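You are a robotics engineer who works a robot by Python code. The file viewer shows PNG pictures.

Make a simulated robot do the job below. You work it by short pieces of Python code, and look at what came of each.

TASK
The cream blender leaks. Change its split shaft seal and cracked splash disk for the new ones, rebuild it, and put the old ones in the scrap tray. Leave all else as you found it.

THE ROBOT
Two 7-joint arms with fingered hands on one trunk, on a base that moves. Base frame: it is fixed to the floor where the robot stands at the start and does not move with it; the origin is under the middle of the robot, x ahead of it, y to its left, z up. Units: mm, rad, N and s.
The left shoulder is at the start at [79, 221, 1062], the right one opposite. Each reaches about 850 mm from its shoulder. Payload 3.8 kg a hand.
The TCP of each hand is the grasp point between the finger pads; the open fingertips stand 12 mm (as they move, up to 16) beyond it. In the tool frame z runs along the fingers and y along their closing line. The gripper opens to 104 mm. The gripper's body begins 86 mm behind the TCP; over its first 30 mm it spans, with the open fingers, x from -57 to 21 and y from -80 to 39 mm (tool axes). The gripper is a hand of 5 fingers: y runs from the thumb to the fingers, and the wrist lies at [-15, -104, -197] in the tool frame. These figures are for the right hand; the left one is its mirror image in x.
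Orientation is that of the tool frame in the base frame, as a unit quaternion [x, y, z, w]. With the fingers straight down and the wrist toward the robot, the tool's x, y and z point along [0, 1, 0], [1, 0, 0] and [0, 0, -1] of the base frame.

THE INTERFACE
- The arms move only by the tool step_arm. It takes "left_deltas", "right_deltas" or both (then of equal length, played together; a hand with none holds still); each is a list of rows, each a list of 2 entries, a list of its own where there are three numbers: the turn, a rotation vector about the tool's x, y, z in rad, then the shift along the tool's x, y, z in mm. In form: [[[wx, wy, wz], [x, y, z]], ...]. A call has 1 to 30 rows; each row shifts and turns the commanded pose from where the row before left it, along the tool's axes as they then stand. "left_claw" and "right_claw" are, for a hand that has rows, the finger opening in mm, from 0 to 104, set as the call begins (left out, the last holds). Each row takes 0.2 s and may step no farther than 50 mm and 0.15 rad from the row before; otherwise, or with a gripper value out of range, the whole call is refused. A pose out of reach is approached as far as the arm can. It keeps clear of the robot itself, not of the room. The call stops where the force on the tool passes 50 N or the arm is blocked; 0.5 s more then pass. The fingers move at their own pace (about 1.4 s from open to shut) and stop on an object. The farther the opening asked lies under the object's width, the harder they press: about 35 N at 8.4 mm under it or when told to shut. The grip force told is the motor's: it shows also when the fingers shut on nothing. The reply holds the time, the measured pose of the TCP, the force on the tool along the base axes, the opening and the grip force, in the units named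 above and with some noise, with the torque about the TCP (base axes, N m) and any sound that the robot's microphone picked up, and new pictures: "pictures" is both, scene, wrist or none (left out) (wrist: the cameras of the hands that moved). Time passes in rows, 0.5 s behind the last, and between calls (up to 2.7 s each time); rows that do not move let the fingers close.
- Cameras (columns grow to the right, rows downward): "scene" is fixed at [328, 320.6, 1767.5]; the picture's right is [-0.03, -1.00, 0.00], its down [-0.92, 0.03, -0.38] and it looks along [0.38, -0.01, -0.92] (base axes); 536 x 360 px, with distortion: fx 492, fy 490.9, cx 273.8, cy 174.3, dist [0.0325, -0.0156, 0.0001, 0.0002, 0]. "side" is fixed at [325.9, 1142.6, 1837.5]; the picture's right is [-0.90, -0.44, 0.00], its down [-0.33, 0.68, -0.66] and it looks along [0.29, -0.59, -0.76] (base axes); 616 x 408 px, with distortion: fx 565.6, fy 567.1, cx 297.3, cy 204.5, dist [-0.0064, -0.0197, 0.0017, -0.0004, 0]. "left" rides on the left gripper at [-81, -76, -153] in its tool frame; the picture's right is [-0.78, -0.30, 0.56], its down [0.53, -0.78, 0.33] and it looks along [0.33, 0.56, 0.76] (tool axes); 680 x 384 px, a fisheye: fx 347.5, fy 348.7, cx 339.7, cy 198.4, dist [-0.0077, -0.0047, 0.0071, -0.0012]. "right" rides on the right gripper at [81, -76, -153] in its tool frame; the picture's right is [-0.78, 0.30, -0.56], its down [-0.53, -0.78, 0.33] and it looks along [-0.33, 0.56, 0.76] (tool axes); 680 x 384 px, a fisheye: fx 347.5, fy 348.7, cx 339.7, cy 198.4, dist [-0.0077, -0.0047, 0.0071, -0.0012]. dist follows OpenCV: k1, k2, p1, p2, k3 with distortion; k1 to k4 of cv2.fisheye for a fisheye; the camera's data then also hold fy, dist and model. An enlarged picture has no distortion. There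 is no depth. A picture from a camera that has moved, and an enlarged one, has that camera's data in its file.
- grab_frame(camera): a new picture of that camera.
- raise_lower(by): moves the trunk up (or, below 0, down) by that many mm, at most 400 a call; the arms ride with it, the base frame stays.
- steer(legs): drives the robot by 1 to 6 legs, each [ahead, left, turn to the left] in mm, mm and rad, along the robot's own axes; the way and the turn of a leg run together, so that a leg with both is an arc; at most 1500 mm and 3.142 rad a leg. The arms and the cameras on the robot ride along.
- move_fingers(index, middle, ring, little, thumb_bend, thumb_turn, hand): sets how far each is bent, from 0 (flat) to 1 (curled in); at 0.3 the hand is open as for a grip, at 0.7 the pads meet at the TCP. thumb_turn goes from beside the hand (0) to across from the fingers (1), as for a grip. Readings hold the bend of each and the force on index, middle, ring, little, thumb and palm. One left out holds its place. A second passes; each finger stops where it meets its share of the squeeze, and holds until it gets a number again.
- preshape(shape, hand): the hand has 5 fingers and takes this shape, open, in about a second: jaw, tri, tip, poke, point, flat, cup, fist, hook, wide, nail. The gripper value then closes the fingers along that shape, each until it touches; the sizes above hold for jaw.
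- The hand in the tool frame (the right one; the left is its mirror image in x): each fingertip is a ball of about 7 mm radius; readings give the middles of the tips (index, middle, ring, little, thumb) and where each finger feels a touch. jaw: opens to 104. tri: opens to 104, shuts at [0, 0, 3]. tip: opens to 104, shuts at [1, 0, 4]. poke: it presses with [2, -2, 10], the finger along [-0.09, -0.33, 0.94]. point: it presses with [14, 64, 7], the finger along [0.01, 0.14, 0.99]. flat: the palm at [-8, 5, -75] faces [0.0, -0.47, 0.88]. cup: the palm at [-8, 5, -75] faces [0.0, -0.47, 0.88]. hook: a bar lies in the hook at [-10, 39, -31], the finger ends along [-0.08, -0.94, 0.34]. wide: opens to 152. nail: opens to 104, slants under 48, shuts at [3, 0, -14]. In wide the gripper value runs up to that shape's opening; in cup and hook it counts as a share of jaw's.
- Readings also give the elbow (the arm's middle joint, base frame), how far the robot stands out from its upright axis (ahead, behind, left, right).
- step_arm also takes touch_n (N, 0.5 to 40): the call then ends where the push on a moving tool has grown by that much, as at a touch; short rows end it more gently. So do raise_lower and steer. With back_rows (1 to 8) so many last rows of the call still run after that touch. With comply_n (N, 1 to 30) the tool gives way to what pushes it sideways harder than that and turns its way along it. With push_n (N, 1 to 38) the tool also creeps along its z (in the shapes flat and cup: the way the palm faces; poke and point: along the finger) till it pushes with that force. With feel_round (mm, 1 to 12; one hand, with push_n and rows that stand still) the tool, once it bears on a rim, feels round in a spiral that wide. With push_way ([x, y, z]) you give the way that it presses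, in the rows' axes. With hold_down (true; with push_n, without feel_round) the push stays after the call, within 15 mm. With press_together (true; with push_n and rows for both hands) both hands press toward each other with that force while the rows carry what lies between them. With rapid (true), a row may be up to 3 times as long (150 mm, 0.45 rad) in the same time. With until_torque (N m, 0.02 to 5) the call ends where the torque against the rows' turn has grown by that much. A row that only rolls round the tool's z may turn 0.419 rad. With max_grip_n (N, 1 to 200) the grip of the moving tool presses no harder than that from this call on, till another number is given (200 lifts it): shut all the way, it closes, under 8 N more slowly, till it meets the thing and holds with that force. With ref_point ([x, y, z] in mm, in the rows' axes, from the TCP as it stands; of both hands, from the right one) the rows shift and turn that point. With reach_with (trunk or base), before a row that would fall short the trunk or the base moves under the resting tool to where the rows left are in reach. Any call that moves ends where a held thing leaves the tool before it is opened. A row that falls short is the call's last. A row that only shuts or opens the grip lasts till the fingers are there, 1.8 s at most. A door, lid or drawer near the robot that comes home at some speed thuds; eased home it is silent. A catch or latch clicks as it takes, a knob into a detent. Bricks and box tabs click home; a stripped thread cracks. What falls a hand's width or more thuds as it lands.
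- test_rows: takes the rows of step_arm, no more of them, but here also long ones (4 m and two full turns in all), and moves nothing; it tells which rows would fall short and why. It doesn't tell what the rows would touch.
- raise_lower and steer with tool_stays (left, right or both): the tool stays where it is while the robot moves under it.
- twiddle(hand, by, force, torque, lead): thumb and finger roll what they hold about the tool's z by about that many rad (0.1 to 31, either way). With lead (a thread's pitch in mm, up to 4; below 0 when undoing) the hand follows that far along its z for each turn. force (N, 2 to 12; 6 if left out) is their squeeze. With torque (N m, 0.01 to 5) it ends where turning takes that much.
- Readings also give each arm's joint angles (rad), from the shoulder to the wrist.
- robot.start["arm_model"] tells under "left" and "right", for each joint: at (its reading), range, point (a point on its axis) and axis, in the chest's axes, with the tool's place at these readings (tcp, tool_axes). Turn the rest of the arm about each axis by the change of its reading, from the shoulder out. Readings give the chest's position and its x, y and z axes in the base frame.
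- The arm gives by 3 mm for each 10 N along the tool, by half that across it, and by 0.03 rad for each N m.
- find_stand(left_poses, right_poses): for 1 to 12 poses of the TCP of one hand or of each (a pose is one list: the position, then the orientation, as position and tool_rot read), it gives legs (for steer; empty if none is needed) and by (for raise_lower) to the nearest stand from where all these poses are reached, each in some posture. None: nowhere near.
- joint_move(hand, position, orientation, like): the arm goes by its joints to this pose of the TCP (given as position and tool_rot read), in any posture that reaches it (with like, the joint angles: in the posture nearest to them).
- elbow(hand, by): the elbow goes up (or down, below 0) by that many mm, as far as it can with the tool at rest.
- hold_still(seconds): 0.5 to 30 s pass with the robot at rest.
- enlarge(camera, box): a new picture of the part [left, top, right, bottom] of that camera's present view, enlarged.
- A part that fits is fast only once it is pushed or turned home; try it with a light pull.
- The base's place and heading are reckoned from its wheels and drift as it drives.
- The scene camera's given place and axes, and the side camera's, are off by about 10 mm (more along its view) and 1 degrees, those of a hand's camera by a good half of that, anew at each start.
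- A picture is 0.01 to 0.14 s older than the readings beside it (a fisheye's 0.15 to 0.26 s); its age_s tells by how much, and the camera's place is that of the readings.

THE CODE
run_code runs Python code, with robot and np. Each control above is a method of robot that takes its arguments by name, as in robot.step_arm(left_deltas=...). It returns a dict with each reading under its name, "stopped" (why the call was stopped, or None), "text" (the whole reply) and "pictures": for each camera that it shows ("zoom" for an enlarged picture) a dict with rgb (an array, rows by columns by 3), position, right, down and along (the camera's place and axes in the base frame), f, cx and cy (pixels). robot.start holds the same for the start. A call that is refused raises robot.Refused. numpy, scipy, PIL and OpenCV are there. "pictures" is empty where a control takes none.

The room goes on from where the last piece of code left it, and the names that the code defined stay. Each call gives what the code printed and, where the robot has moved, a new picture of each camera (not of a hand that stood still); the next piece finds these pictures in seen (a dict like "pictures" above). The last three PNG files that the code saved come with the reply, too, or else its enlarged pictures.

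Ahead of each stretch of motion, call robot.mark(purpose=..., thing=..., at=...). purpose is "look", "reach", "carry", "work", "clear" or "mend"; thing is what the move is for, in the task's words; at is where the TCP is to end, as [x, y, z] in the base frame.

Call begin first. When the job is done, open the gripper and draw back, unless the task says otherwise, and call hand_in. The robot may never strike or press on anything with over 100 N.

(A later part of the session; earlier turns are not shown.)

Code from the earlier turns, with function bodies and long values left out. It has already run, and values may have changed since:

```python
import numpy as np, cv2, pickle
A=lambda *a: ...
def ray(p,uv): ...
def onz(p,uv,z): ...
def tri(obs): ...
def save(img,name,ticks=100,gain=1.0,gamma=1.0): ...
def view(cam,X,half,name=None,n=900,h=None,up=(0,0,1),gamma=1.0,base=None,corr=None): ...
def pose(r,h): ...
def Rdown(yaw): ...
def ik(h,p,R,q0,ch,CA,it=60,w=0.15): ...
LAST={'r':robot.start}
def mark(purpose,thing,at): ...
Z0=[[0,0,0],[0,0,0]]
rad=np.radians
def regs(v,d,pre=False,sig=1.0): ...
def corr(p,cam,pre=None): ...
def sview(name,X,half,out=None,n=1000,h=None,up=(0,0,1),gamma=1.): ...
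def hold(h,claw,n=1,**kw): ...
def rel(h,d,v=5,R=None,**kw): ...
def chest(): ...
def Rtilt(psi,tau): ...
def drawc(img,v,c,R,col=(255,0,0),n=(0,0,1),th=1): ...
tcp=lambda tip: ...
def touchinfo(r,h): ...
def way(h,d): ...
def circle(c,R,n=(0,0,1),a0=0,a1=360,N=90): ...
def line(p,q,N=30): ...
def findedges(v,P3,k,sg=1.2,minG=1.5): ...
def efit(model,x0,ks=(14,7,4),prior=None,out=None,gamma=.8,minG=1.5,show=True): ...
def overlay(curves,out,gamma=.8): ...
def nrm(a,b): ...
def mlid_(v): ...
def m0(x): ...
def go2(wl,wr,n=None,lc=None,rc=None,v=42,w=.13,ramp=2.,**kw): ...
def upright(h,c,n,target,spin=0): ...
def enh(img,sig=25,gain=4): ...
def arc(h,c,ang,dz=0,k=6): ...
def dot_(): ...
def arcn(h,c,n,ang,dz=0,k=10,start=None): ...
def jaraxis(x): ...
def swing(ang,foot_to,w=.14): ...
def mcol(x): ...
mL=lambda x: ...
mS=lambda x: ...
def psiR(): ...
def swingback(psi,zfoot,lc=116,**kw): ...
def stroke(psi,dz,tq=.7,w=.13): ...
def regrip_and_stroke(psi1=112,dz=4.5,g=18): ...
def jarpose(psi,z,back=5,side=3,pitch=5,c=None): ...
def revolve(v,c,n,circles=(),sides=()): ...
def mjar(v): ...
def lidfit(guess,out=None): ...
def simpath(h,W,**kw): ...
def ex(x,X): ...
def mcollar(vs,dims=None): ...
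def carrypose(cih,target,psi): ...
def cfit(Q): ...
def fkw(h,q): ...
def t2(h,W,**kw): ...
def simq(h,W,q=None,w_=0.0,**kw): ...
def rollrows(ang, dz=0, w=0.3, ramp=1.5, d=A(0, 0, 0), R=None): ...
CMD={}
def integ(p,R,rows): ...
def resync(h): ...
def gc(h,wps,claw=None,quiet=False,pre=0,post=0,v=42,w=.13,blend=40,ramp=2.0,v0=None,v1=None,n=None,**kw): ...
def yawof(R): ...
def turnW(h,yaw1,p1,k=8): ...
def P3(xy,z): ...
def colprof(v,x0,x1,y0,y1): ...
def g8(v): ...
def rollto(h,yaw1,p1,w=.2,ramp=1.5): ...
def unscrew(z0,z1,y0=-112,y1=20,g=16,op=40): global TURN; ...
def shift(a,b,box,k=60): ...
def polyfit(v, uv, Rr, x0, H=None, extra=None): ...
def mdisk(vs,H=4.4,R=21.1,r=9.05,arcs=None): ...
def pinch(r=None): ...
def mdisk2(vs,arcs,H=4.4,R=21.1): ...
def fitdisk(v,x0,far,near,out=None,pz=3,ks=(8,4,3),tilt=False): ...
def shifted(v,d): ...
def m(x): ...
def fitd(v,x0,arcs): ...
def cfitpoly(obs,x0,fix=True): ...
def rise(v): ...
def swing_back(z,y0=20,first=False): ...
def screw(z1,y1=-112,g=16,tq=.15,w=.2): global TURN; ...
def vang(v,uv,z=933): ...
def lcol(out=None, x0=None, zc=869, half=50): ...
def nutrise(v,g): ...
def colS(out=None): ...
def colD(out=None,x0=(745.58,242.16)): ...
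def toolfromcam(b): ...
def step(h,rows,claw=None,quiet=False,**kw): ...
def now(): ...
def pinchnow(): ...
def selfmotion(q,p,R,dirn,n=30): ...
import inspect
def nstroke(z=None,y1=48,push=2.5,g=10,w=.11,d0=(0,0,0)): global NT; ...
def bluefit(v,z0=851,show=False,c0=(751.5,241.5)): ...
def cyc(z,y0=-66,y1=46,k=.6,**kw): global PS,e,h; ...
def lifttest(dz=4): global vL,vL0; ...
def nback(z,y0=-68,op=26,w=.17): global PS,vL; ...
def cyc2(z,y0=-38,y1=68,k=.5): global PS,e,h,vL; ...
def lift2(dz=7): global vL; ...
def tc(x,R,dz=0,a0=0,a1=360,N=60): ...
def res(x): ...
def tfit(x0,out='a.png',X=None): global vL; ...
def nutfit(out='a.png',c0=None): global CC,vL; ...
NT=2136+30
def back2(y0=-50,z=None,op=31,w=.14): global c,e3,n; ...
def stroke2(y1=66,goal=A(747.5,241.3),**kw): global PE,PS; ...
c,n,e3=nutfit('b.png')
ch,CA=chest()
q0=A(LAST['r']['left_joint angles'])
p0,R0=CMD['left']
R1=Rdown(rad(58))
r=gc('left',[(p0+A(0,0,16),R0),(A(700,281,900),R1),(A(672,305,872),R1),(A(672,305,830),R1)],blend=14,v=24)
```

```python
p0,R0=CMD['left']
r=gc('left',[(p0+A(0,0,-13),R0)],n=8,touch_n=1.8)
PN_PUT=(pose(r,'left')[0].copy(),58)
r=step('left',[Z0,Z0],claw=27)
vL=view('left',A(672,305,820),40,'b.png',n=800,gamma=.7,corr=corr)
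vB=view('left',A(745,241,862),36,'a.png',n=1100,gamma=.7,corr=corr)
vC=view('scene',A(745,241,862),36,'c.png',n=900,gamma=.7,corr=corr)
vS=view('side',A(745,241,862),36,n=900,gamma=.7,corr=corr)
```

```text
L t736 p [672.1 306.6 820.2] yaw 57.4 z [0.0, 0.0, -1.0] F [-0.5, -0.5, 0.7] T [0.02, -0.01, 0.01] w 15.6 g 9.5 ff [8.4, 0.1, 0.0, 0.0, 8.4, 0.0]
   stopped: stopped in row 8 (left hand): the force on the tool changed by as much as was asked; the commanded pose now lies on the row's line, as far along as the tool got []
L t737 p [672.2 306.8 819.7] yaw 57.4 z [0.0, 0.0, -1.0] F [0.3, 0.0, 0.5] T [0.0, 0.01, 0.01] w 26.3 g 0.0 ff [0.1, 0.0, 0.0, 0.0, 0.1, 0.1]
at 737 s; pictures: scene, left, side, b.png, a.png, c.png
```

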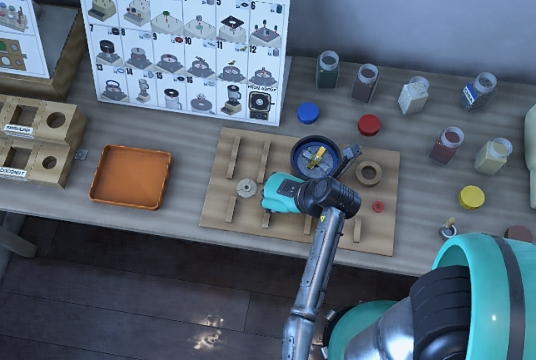

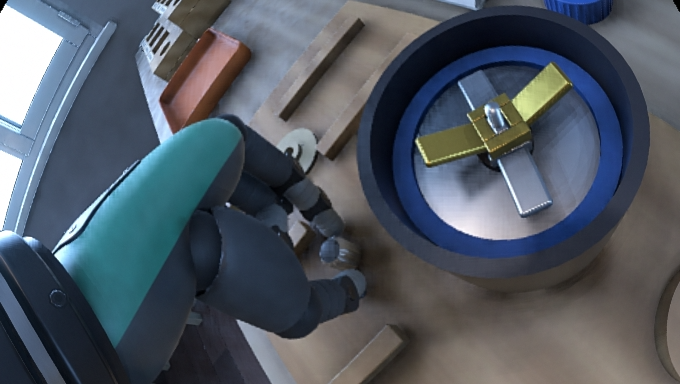

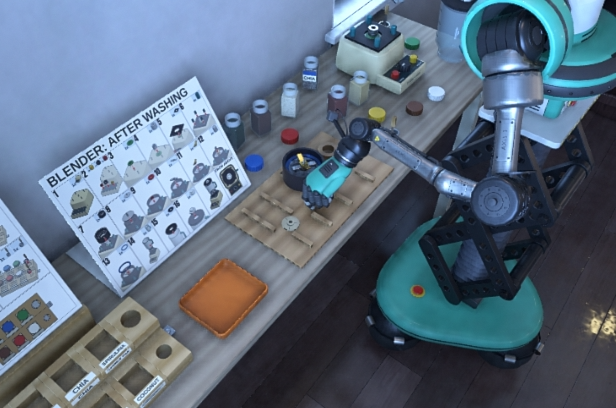

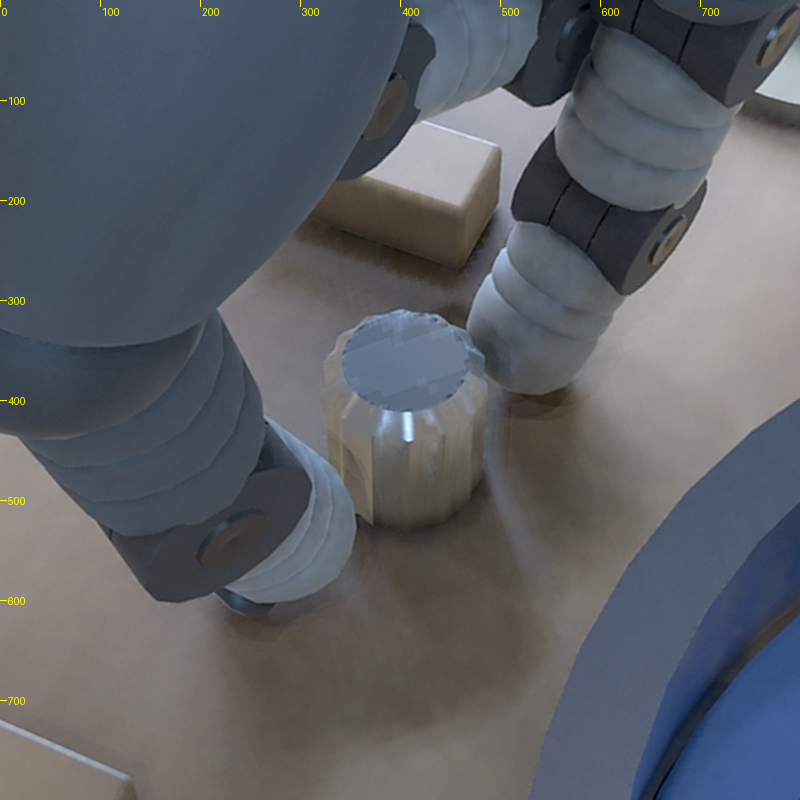

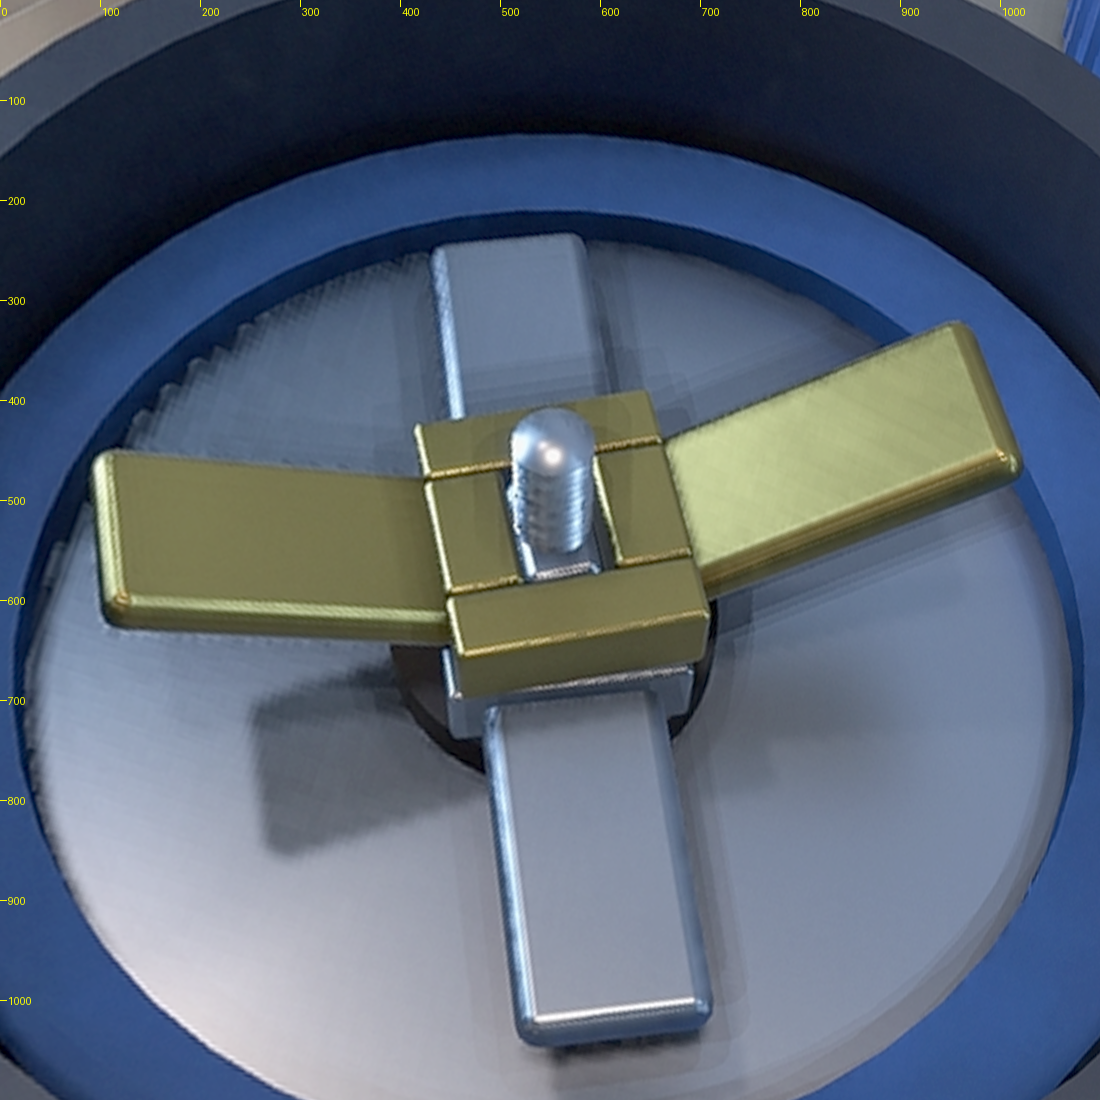

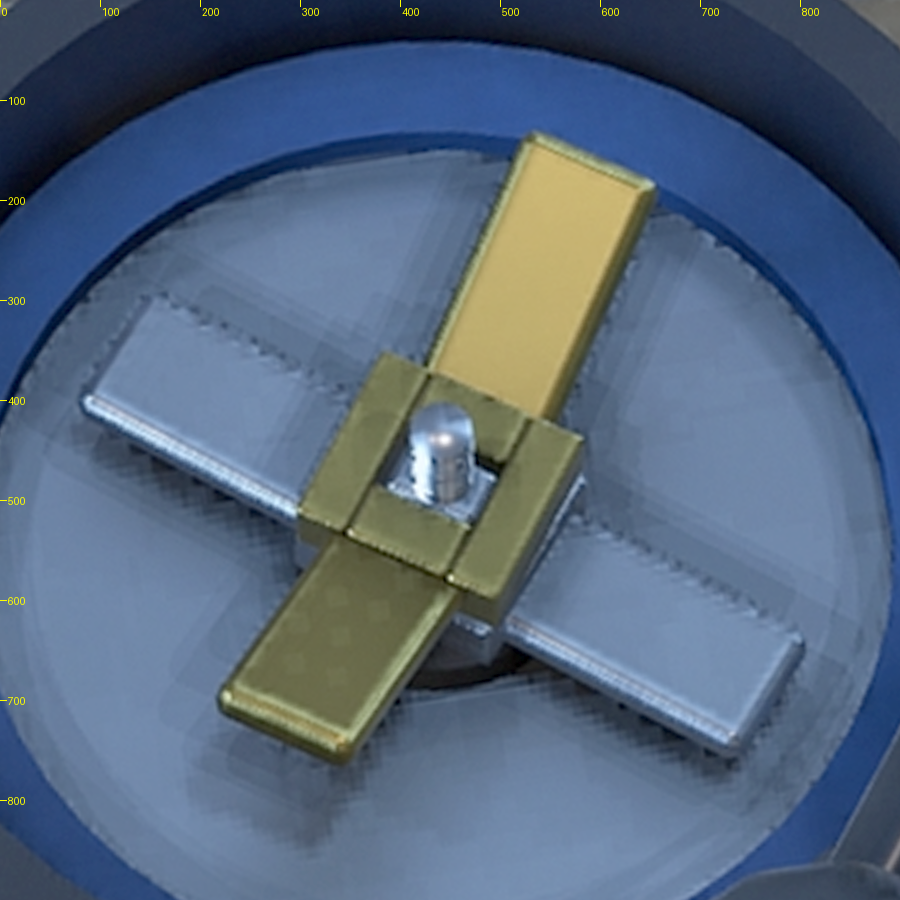

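```python
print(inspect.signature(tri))
qB=np.array([(417,426),(646,391),(709,612),(463,655)],float); qC=np.array([(299,513),(385,352),(584,437),(496,597)],float)
def tri2(v1,q1,v2,q2):
    a=ray(v1,A(q1)[None] if False else np.array([q1],float))[0]; b=ray(v2,np.array([q2],float))[0]
    t=np.linalg.lstsq(np.c_[a,-b],v2['position']-v1['position'],rcond=None)[0]; p1=v1['position']+a*t[0]; p2=v2['position']+b*t[1]; return (p1+p2)/2,np.linalg.norm(p1-p2)
P=np.array([tri2(vB,a,vC,b)[0] for a,b in zip(qB,qC)]); print(P,[round(tri2(vB,a,vC,b)[1],1) for a,b in zip(qB,qC)])
for z in (862,864.6):
    Q=onz(vB,qB,z); print(z,Q.mean(0),np.linalg.norm(Q-np.roll(Q,1,0),axis=1),np.degrees(np.arctan2(*(Q[1]+Q[2]-Q[0]-Q[3])[1::-1])),np.degrees(np.arctan2(*(Q[0]+Q[1]-Q[2]-Q[3])[1::-1])))
    Q=onz(vC,qC,z); print('  C',Q.mean(0),np.linalg.norm(Q-np.roll(Q,1,0),axis=1),np.degrees(np.arctan2(*(Q[1]+Q[2]-Q[0]-Q[3])[1::-1])),np.degrees(np.arctan2(*(Q[0]+Q[1]-Q[2]-Q[3])[1::-1])))
sl=onz(vB,np.array([(499,467),(594,452),(620,563),(522,581)],float),864.6); print('slot',sl.mean(0),np.linalg.norm(sl-np.roll(sl,1,0),axis=1))
sv=onz(vB,np.array([(430,245),(584,232),(711,1003),(521,1030)],float),857.); print('silver',sv.mean(0),np.linalg.norm(sv-np.roll(sv,1,0),axis=1),np.degrees(np.arctan2(*(sv[0]+sv[1]-sv[2]-sv[3])[1::-1])))
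print('pin',tri2(vB,(552,448),vC,(441,433)))
vR=view('left',A(745,241,868),62,n=1100,gamma=.7,corr=corr)
cc=efit(lambda x:[(vR,circle(x[:3],52.2,N=150)),(vR,circle(x[:3],46.5,N=150))],[745,241.5,869],ks=(25,10,4),out='a.png'); print(cc)
save(vS['rgb'],'b.png',gamma=.7)
```

```text
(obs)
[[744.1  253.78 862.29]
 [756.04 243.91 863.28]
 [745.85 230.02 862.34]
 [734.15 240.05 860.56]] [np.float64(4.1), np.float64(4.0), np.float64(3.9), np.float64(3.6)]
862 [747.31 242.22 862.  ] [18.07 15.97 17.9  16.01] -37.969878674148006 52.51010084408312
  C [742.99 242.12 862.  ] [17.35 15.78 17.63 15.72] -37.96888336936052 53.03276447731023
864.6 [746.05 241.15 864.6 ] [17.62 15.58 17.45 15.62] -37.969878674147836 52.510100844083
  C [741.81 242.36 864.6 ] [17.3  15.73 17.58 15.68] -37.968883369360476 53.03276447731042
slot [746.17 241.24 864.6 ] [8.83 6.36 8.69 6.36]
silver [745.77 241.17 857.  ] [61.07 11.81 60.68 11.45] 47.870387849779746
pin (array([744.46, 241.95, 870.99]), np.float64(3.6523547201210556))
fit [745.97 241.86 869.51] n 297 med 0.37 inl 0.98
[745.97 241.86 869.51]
at 737 s; pictures: a.png, b.png
```

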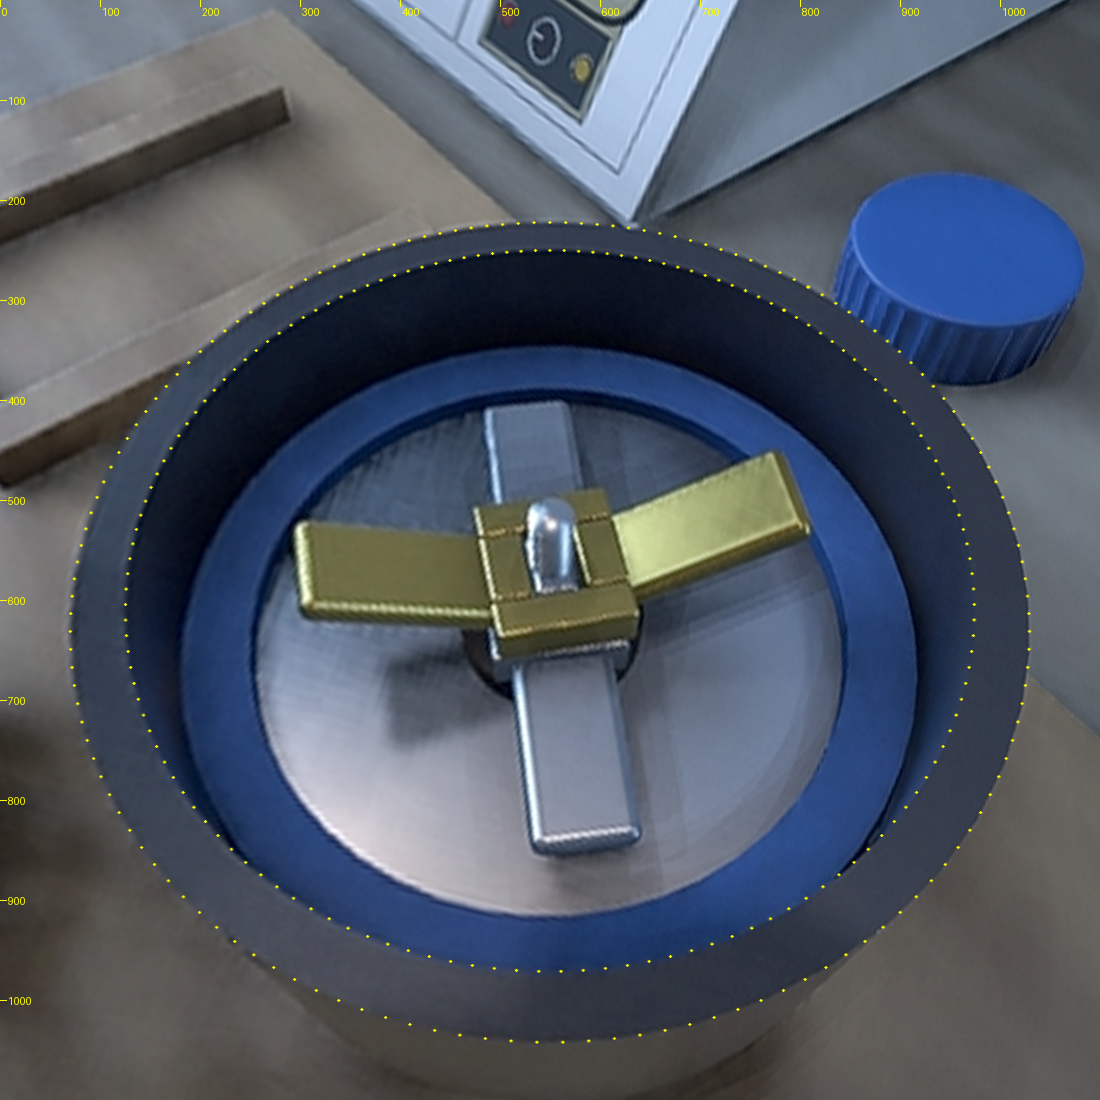

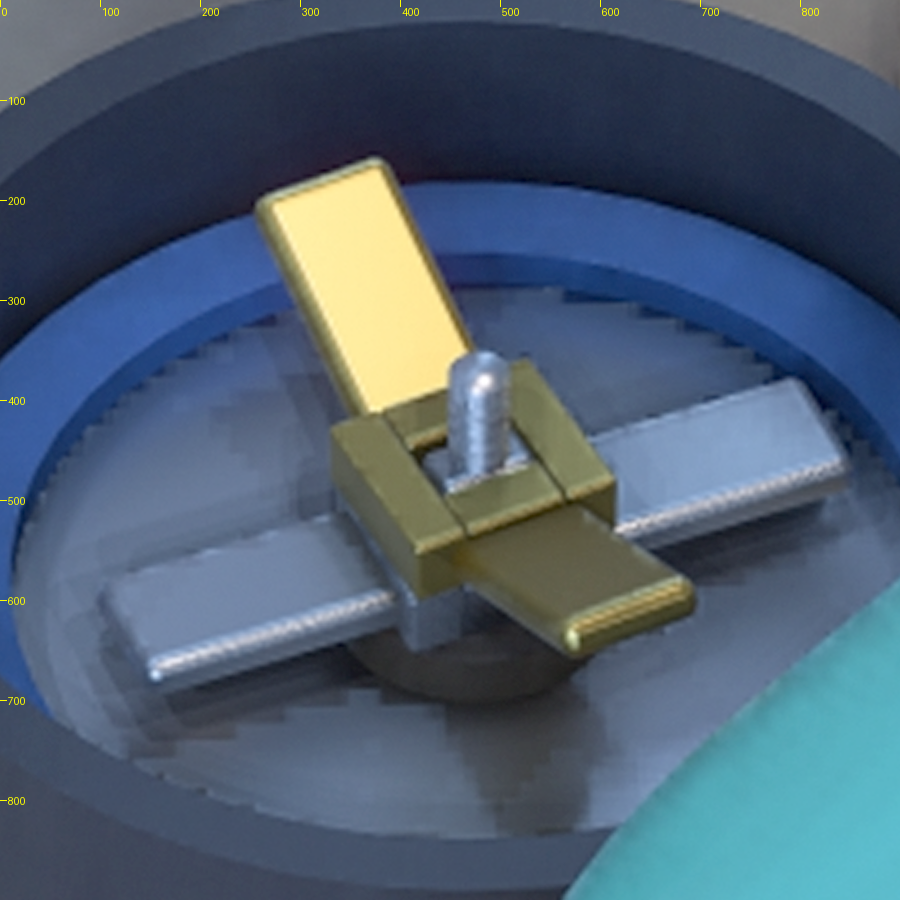

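```python
mark('reach','gold blade',[746,241.2,869.5])
resync('left'); p0,R0=CMD['left']; R1=Rdown(rad(52.5))
r=gc('left',[(p0+A(0,0,25),R0),(A(680,298,888),R0),(A(725,259,897),R1),(A(745.8,241.2,894),R1),(A(745.8,241.2,879),R1)],blend=13,v=24,post=1)
CC=A(746,241.8,869.3)
def rimfit(c0=None):
    global vL
    c0=CC if c0 is None else c0
    vL=view('left',c0+A(0,0,-2),62,n=1200,gamma=.7,corr=corr); az=np.degrees(np.arctan2(c0[1]-vL['position'][1],c0[0]-vL['position'][0]))
    g=bluefit(vL,c0=c0[:2],z0=c0[2]-18); d=g-vL['position']; g=g+d*(c0[2]-18.5-g[2])/d[2]
    return efit(lambda x:[(vL,circle(x[:3],52.2,a0=az-215,a1=az-35,N=90)),(vL,circle(x[:3],46.5,a0=az-215,a1=az-35,N=90)),(vL,circle(x[:3],52.2,a0=az-10,a1=az+5,N=12)),(vL,circle(x[:3],46.5,a0=az-10,a1=az+5,N=12))],P3(g,c0[2]),ks=(20,10,4),show=False)
c=rimfit(); print(c,pinchnow(),c-pinchnow())
vB=view('left',A(746,241,863),34,'a.png',n=1100,gamma=.7,corr=corr)
```

```text
L t739 p [744.5 240.7 879.5] yaw 52.9 z [0.001, 0.002, -1.0] F [0.5, 0.1, 0.3] T [-0.04, 0.04, -0.01] w 24.1 g 0.0 ff [0.0, 0.0, 0.1, 0.1, 0.1, 0.0]
[743.18 243.62 867.85] [744.18 241.29 874.83] [-1.    2.33 -6.98]
at 739 s; pictures: scene, left, side, a.png
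```

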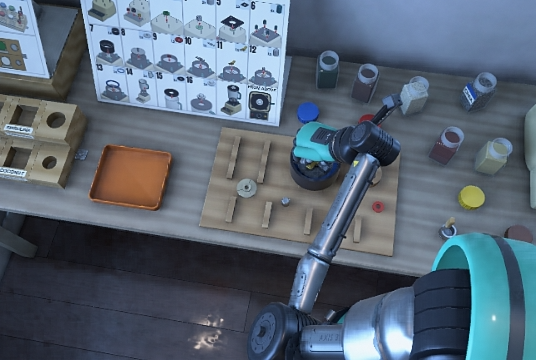

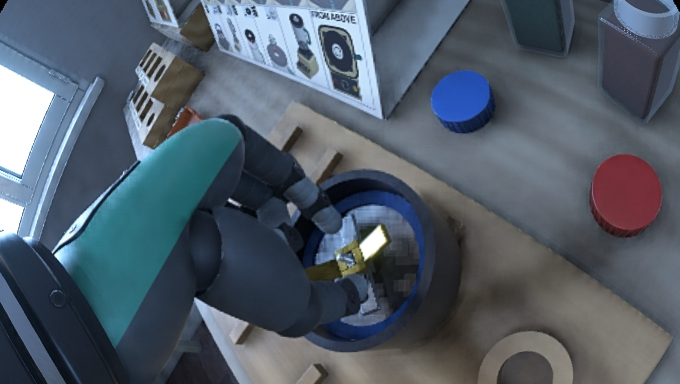

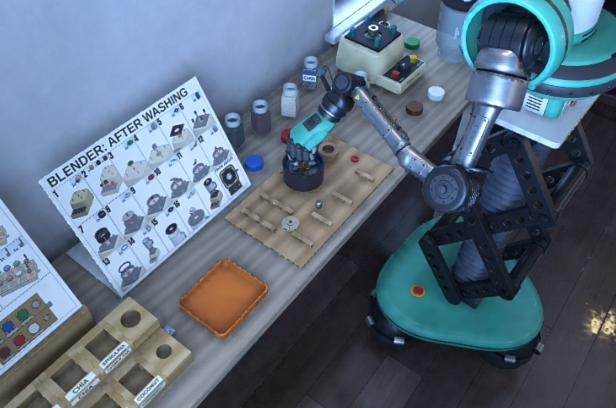

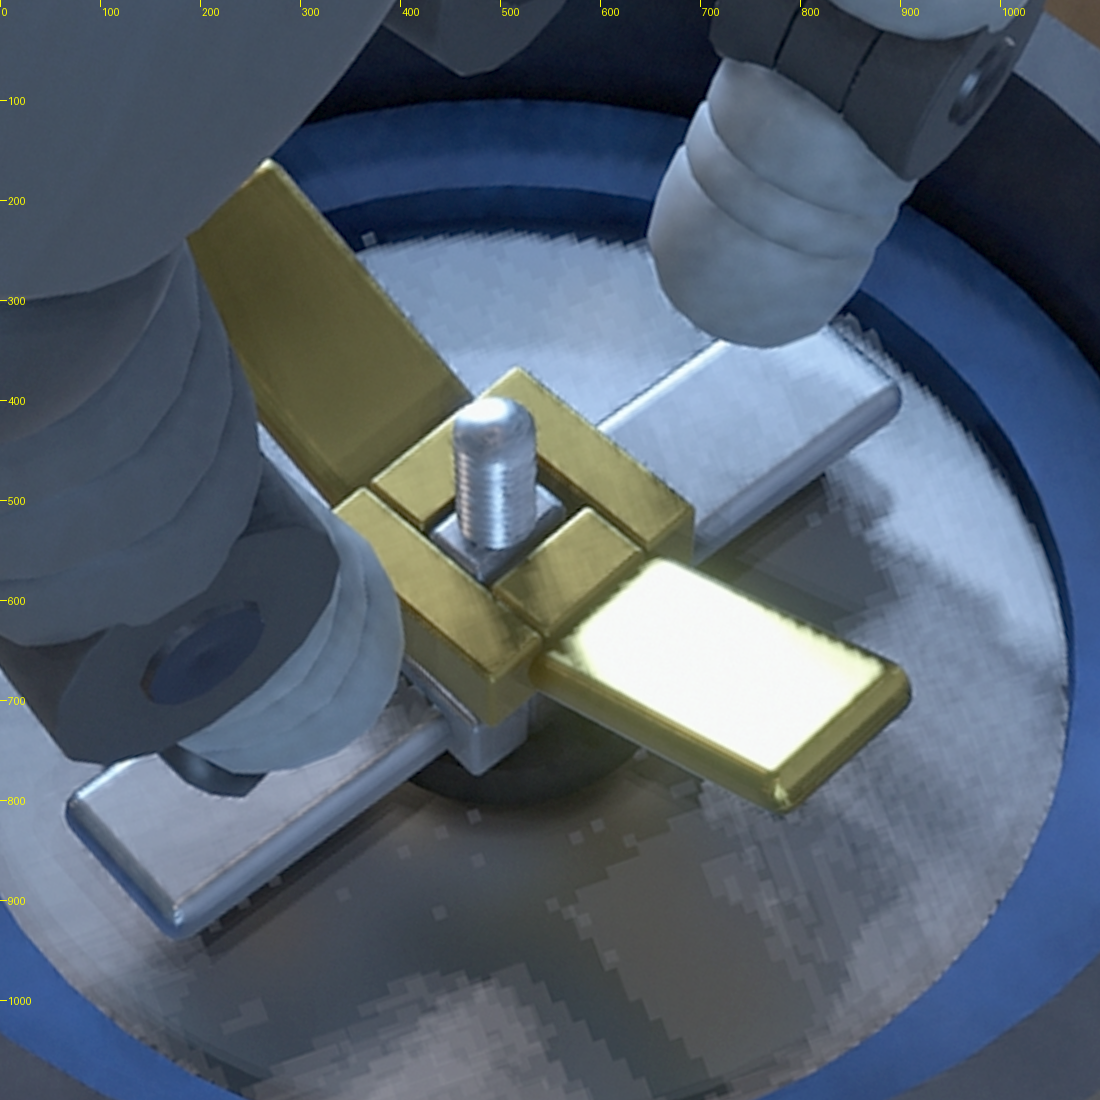

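```python
Q=onz(vB,np.array([(517,367),(692,510),(490,677)],float),c[2]-4.4); hc=(Q[0]+Q[2])/2; print(Q,hc,np.linalg.norm(Q[1]-Q[0]),np.linalg.norm(Q[2]-Q[1]),np.degrees(np.arctan2(*(Q[1]-Q[2])[1::-1])))
d=hc-pinchnow(); p0,R0=CMD['left']; d[:2]-=(R0@A(0,.5,0))[:2]; print(d,R0.T@d)
r=gc('left',[(p0+P3(d[:2]*.85,-4),R0),(p0+P3(d[:2]*.85,d[2]-1.5),R0)],n=8,blend=2,touch_n=1.8,claw=28)
c=rimfit(); print(c,pinchnow(),c-pinchnow())
vB=view('left',A(746,241,863),34,'a.png',n=1100,gamma=.7,corr=corr)
```

```text
[[742.25 254.43 863.45]
 [754.47 244.72 863.45]
 [743.62 231.12 863.45]] [742.93 242.78 863.45] 15.60801801128152 17.392990379145488 51.407314245651094
[ -1.55   1.09 -11.38] [ 1.89 -0.08 11.38]
L t741 p [743.9 241.8 870.5] yaw 52.8 z [0.001, 0.002, -1.0] F [-0.4, 0.0, -0.9] T [0.02, 0.04, 0.02] w 28.8 g 0.1 ff [0.1, 0.0, 0.0, 0.1, 0.3, 0.0]
   stopped: stopped in row 7 (left hand): the force on the tool changed by as much as was asked; the commanded pose now lies on the row's line, as far along as the tool got []
[744.72 242.78 869.06] [743.82 241.17 867.59] [0.9  1.61 1.47]
at 741 s; pictures: scene, left, side, a.png
```

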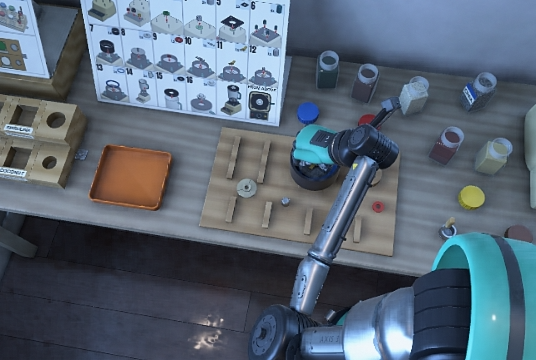

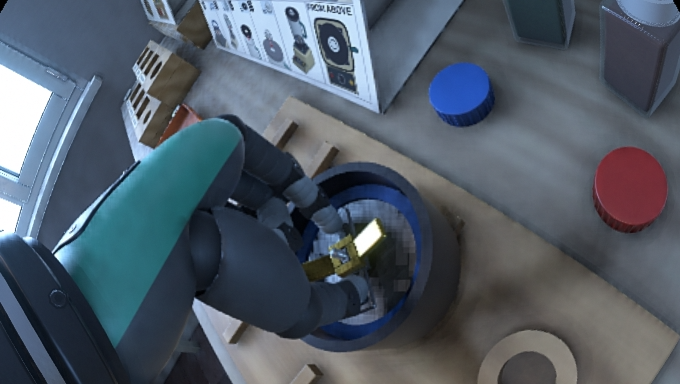

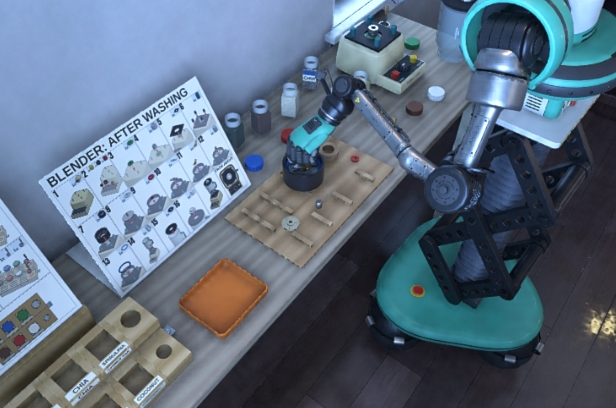

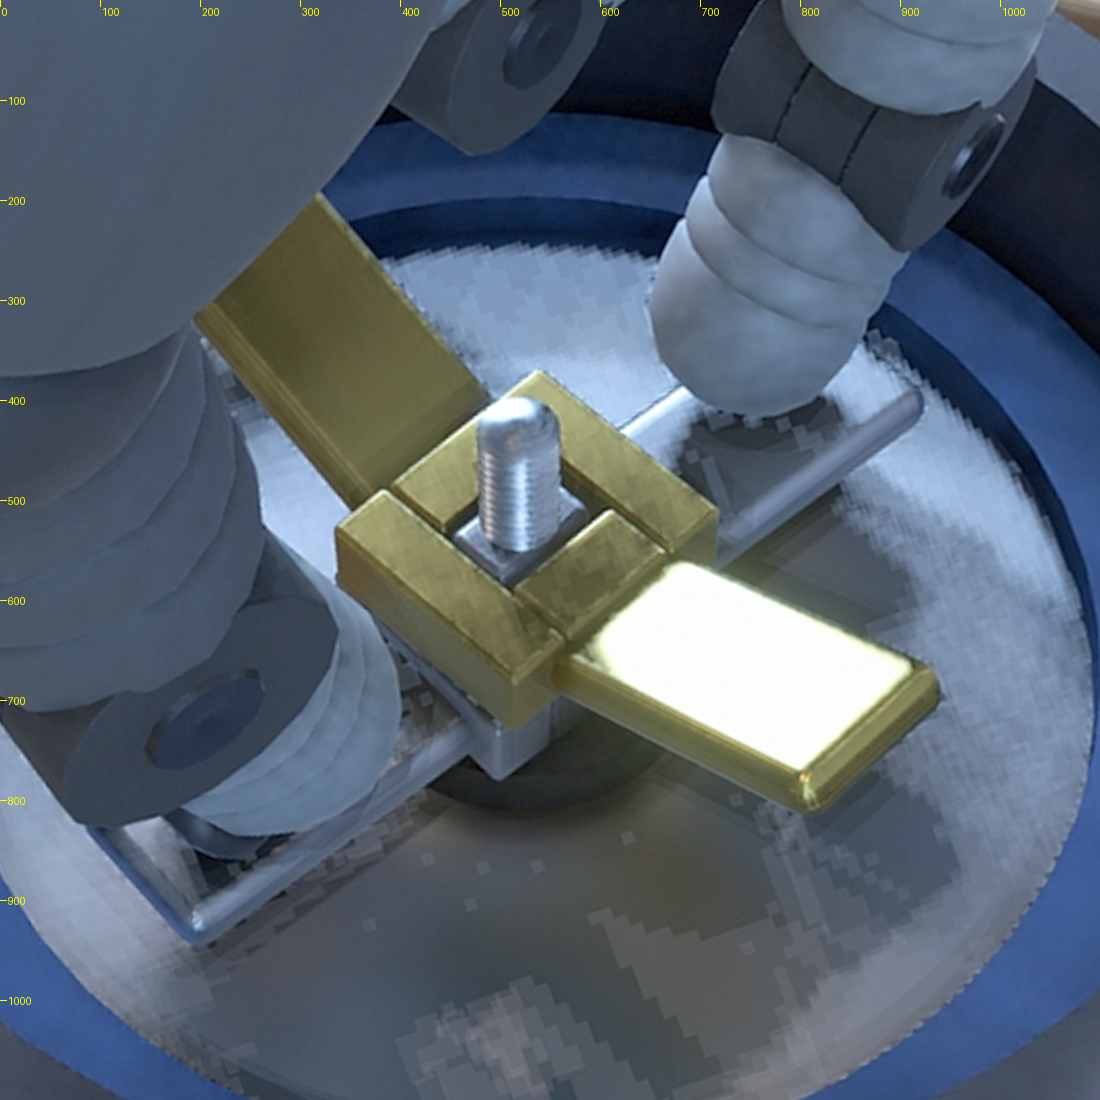

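```python
r=step('left',[Z0,Z0,Z0],claw=0,max_grip_n=7,push_n=1.5); print(r.get('left_touch'),A(r['left_fingertips'])[[0,4]])
c=rimfit(); print(c,pinchnow(),c-pinchnow())
vB=view('left',A(746,241,863),34,'a.png',n=1100,gamma=.7,corr=corr)
vS=view('side',A(744,241,865),36,'b.png',n=900,gamma=.7,corr=corr)
```

```text
L t743 p [743.7 241.4 871.1] yaw 52.8 z [0.001, 0.002, -1.0] F [0.3, 0.5, 2.5] T [0.0, 0.04, -0.05] w 11.7 g 7.3 ff [6.9, 0.0, 0.0, 0.0, 7.0, 0.0]
[[0.5, 7.6, 4.8], None, None, None, [0.1, -10.1, 4.7]] [[ -0.7  12.9   3.6]
 [ -0.1 -15.1   2.8]]
[744.46 242.55 869.39] [743.84 240.45 868.11] [0.62 2.1  1.27]
at 743 s; pictures: scene, left, side, a.png, b.png
```

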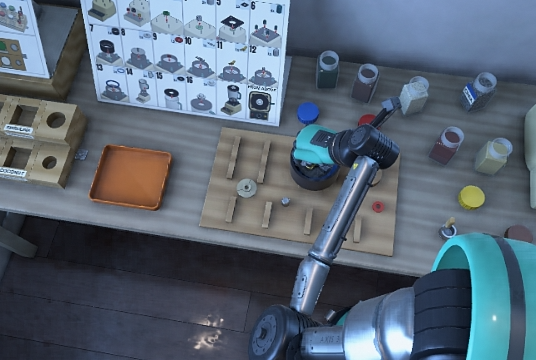

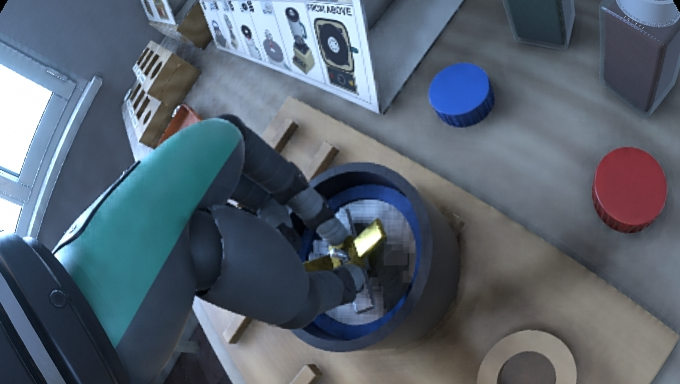

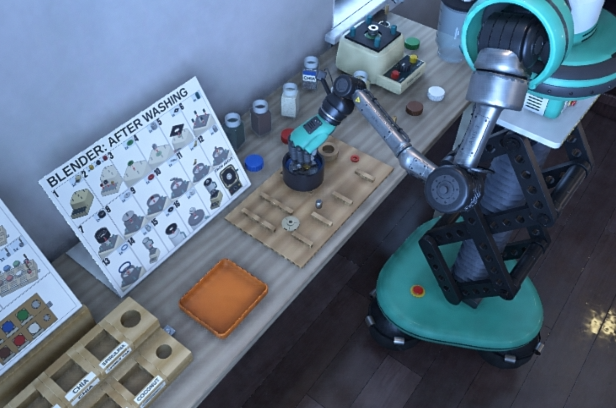

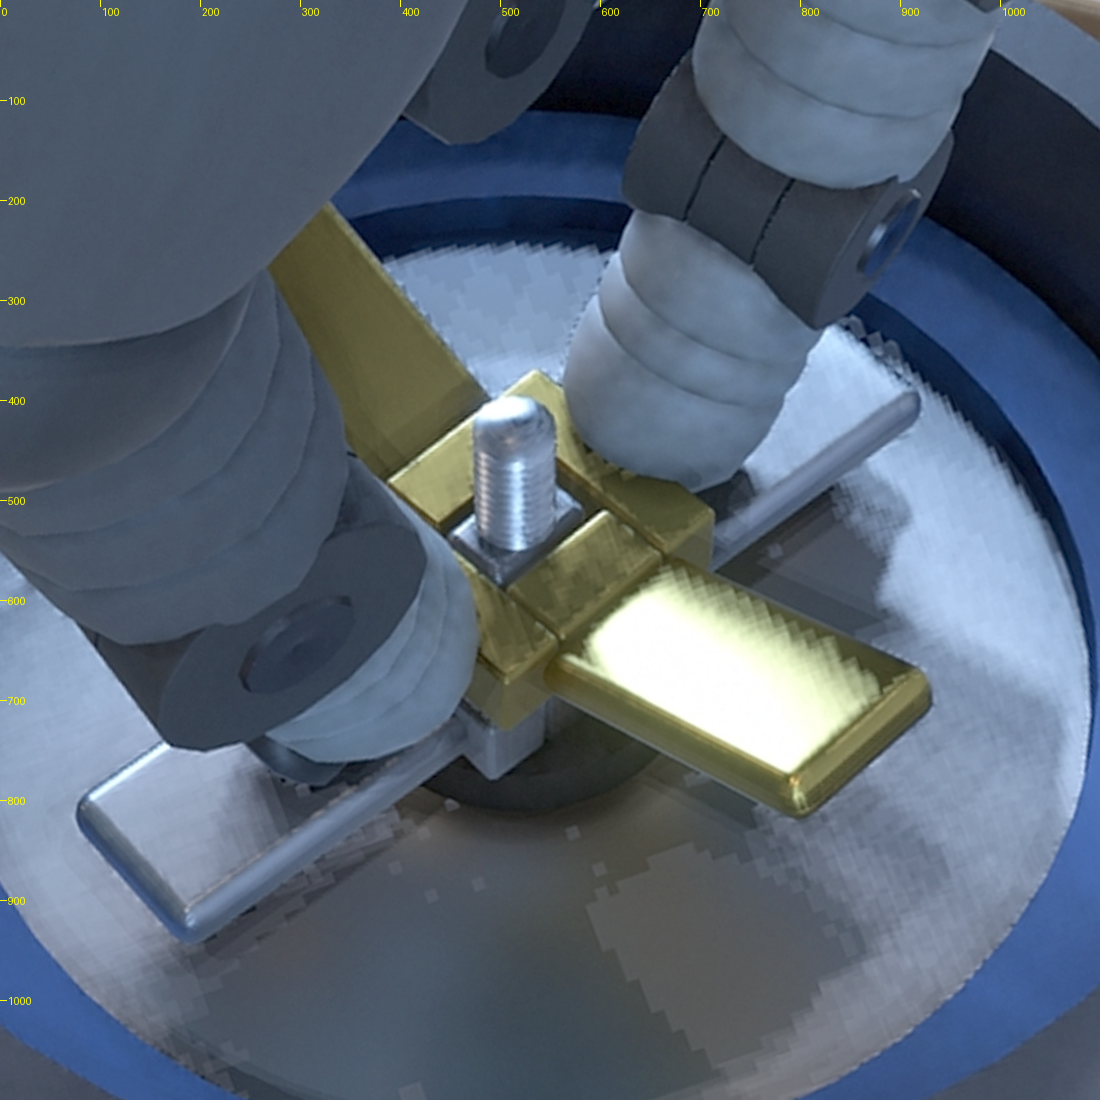

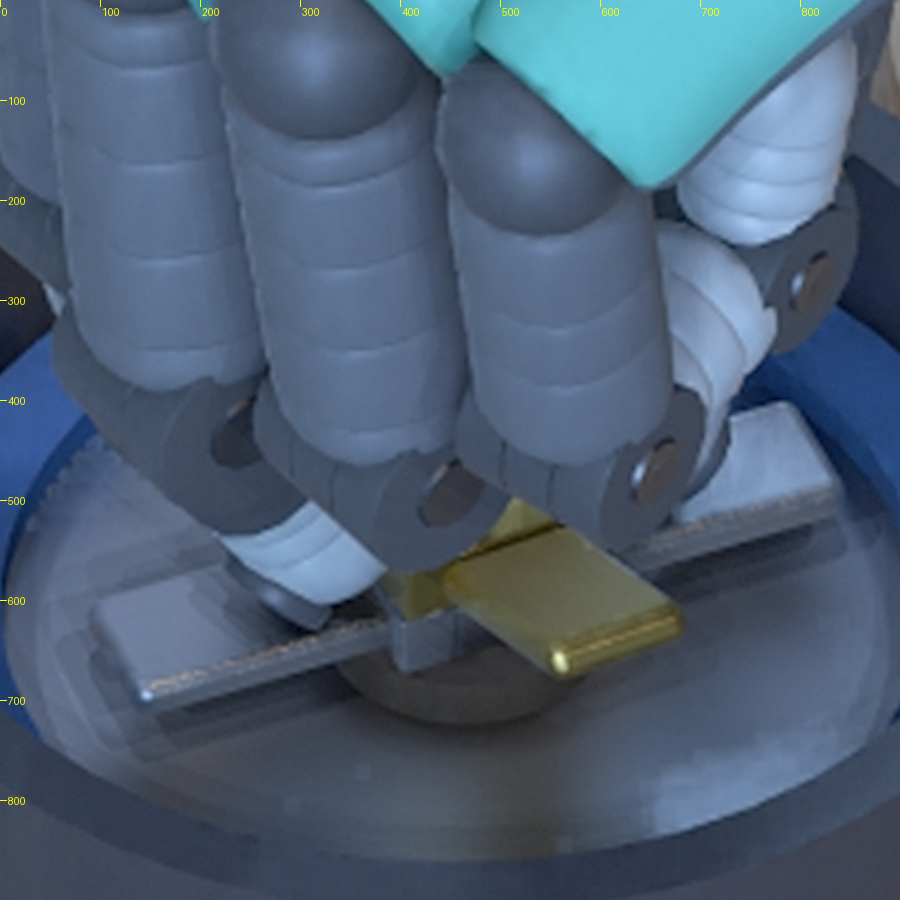

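```python
mark('carry','gold blade',[643,346,826])
GP=(CMD['left'][0].copy(),now(),c.copy())
p0,R0=CMD['left']
r=gc('left',[(p0+A(0,0,20),R0)],n=6,post=1); print(r.get('left_touch'),A(r['left_fingertips'])[[0,4]])
vB=view('left',A(745,241,872),36,'a.png',n=1100,gamma=.7,corr=corr)
vS=view('side',A(744,241,868),40,'b.png',n=900,gamma=.7,corr=corr)
```

```text
L t745 p [743.7 241.2 890.5] yaw 52.8 z [0.001, 0.002, -1.0] F [0.1, -0.7, -0.6] T [0.0, -0.01, 0.04] w 0.0 g 4.7 ff [0.0, 0.1, 0.0, 0.0, 0.0, 0.0]
   stopped: stopped in row 7 (left hand): the held thing left the tool; the commanded pose is now the measured one []
None [[-1.3  6.7  4.9]
 [ 0.7 -7.4  3. ]]
at 745 s; pictures: scene, left, side, a.png, b.png
```

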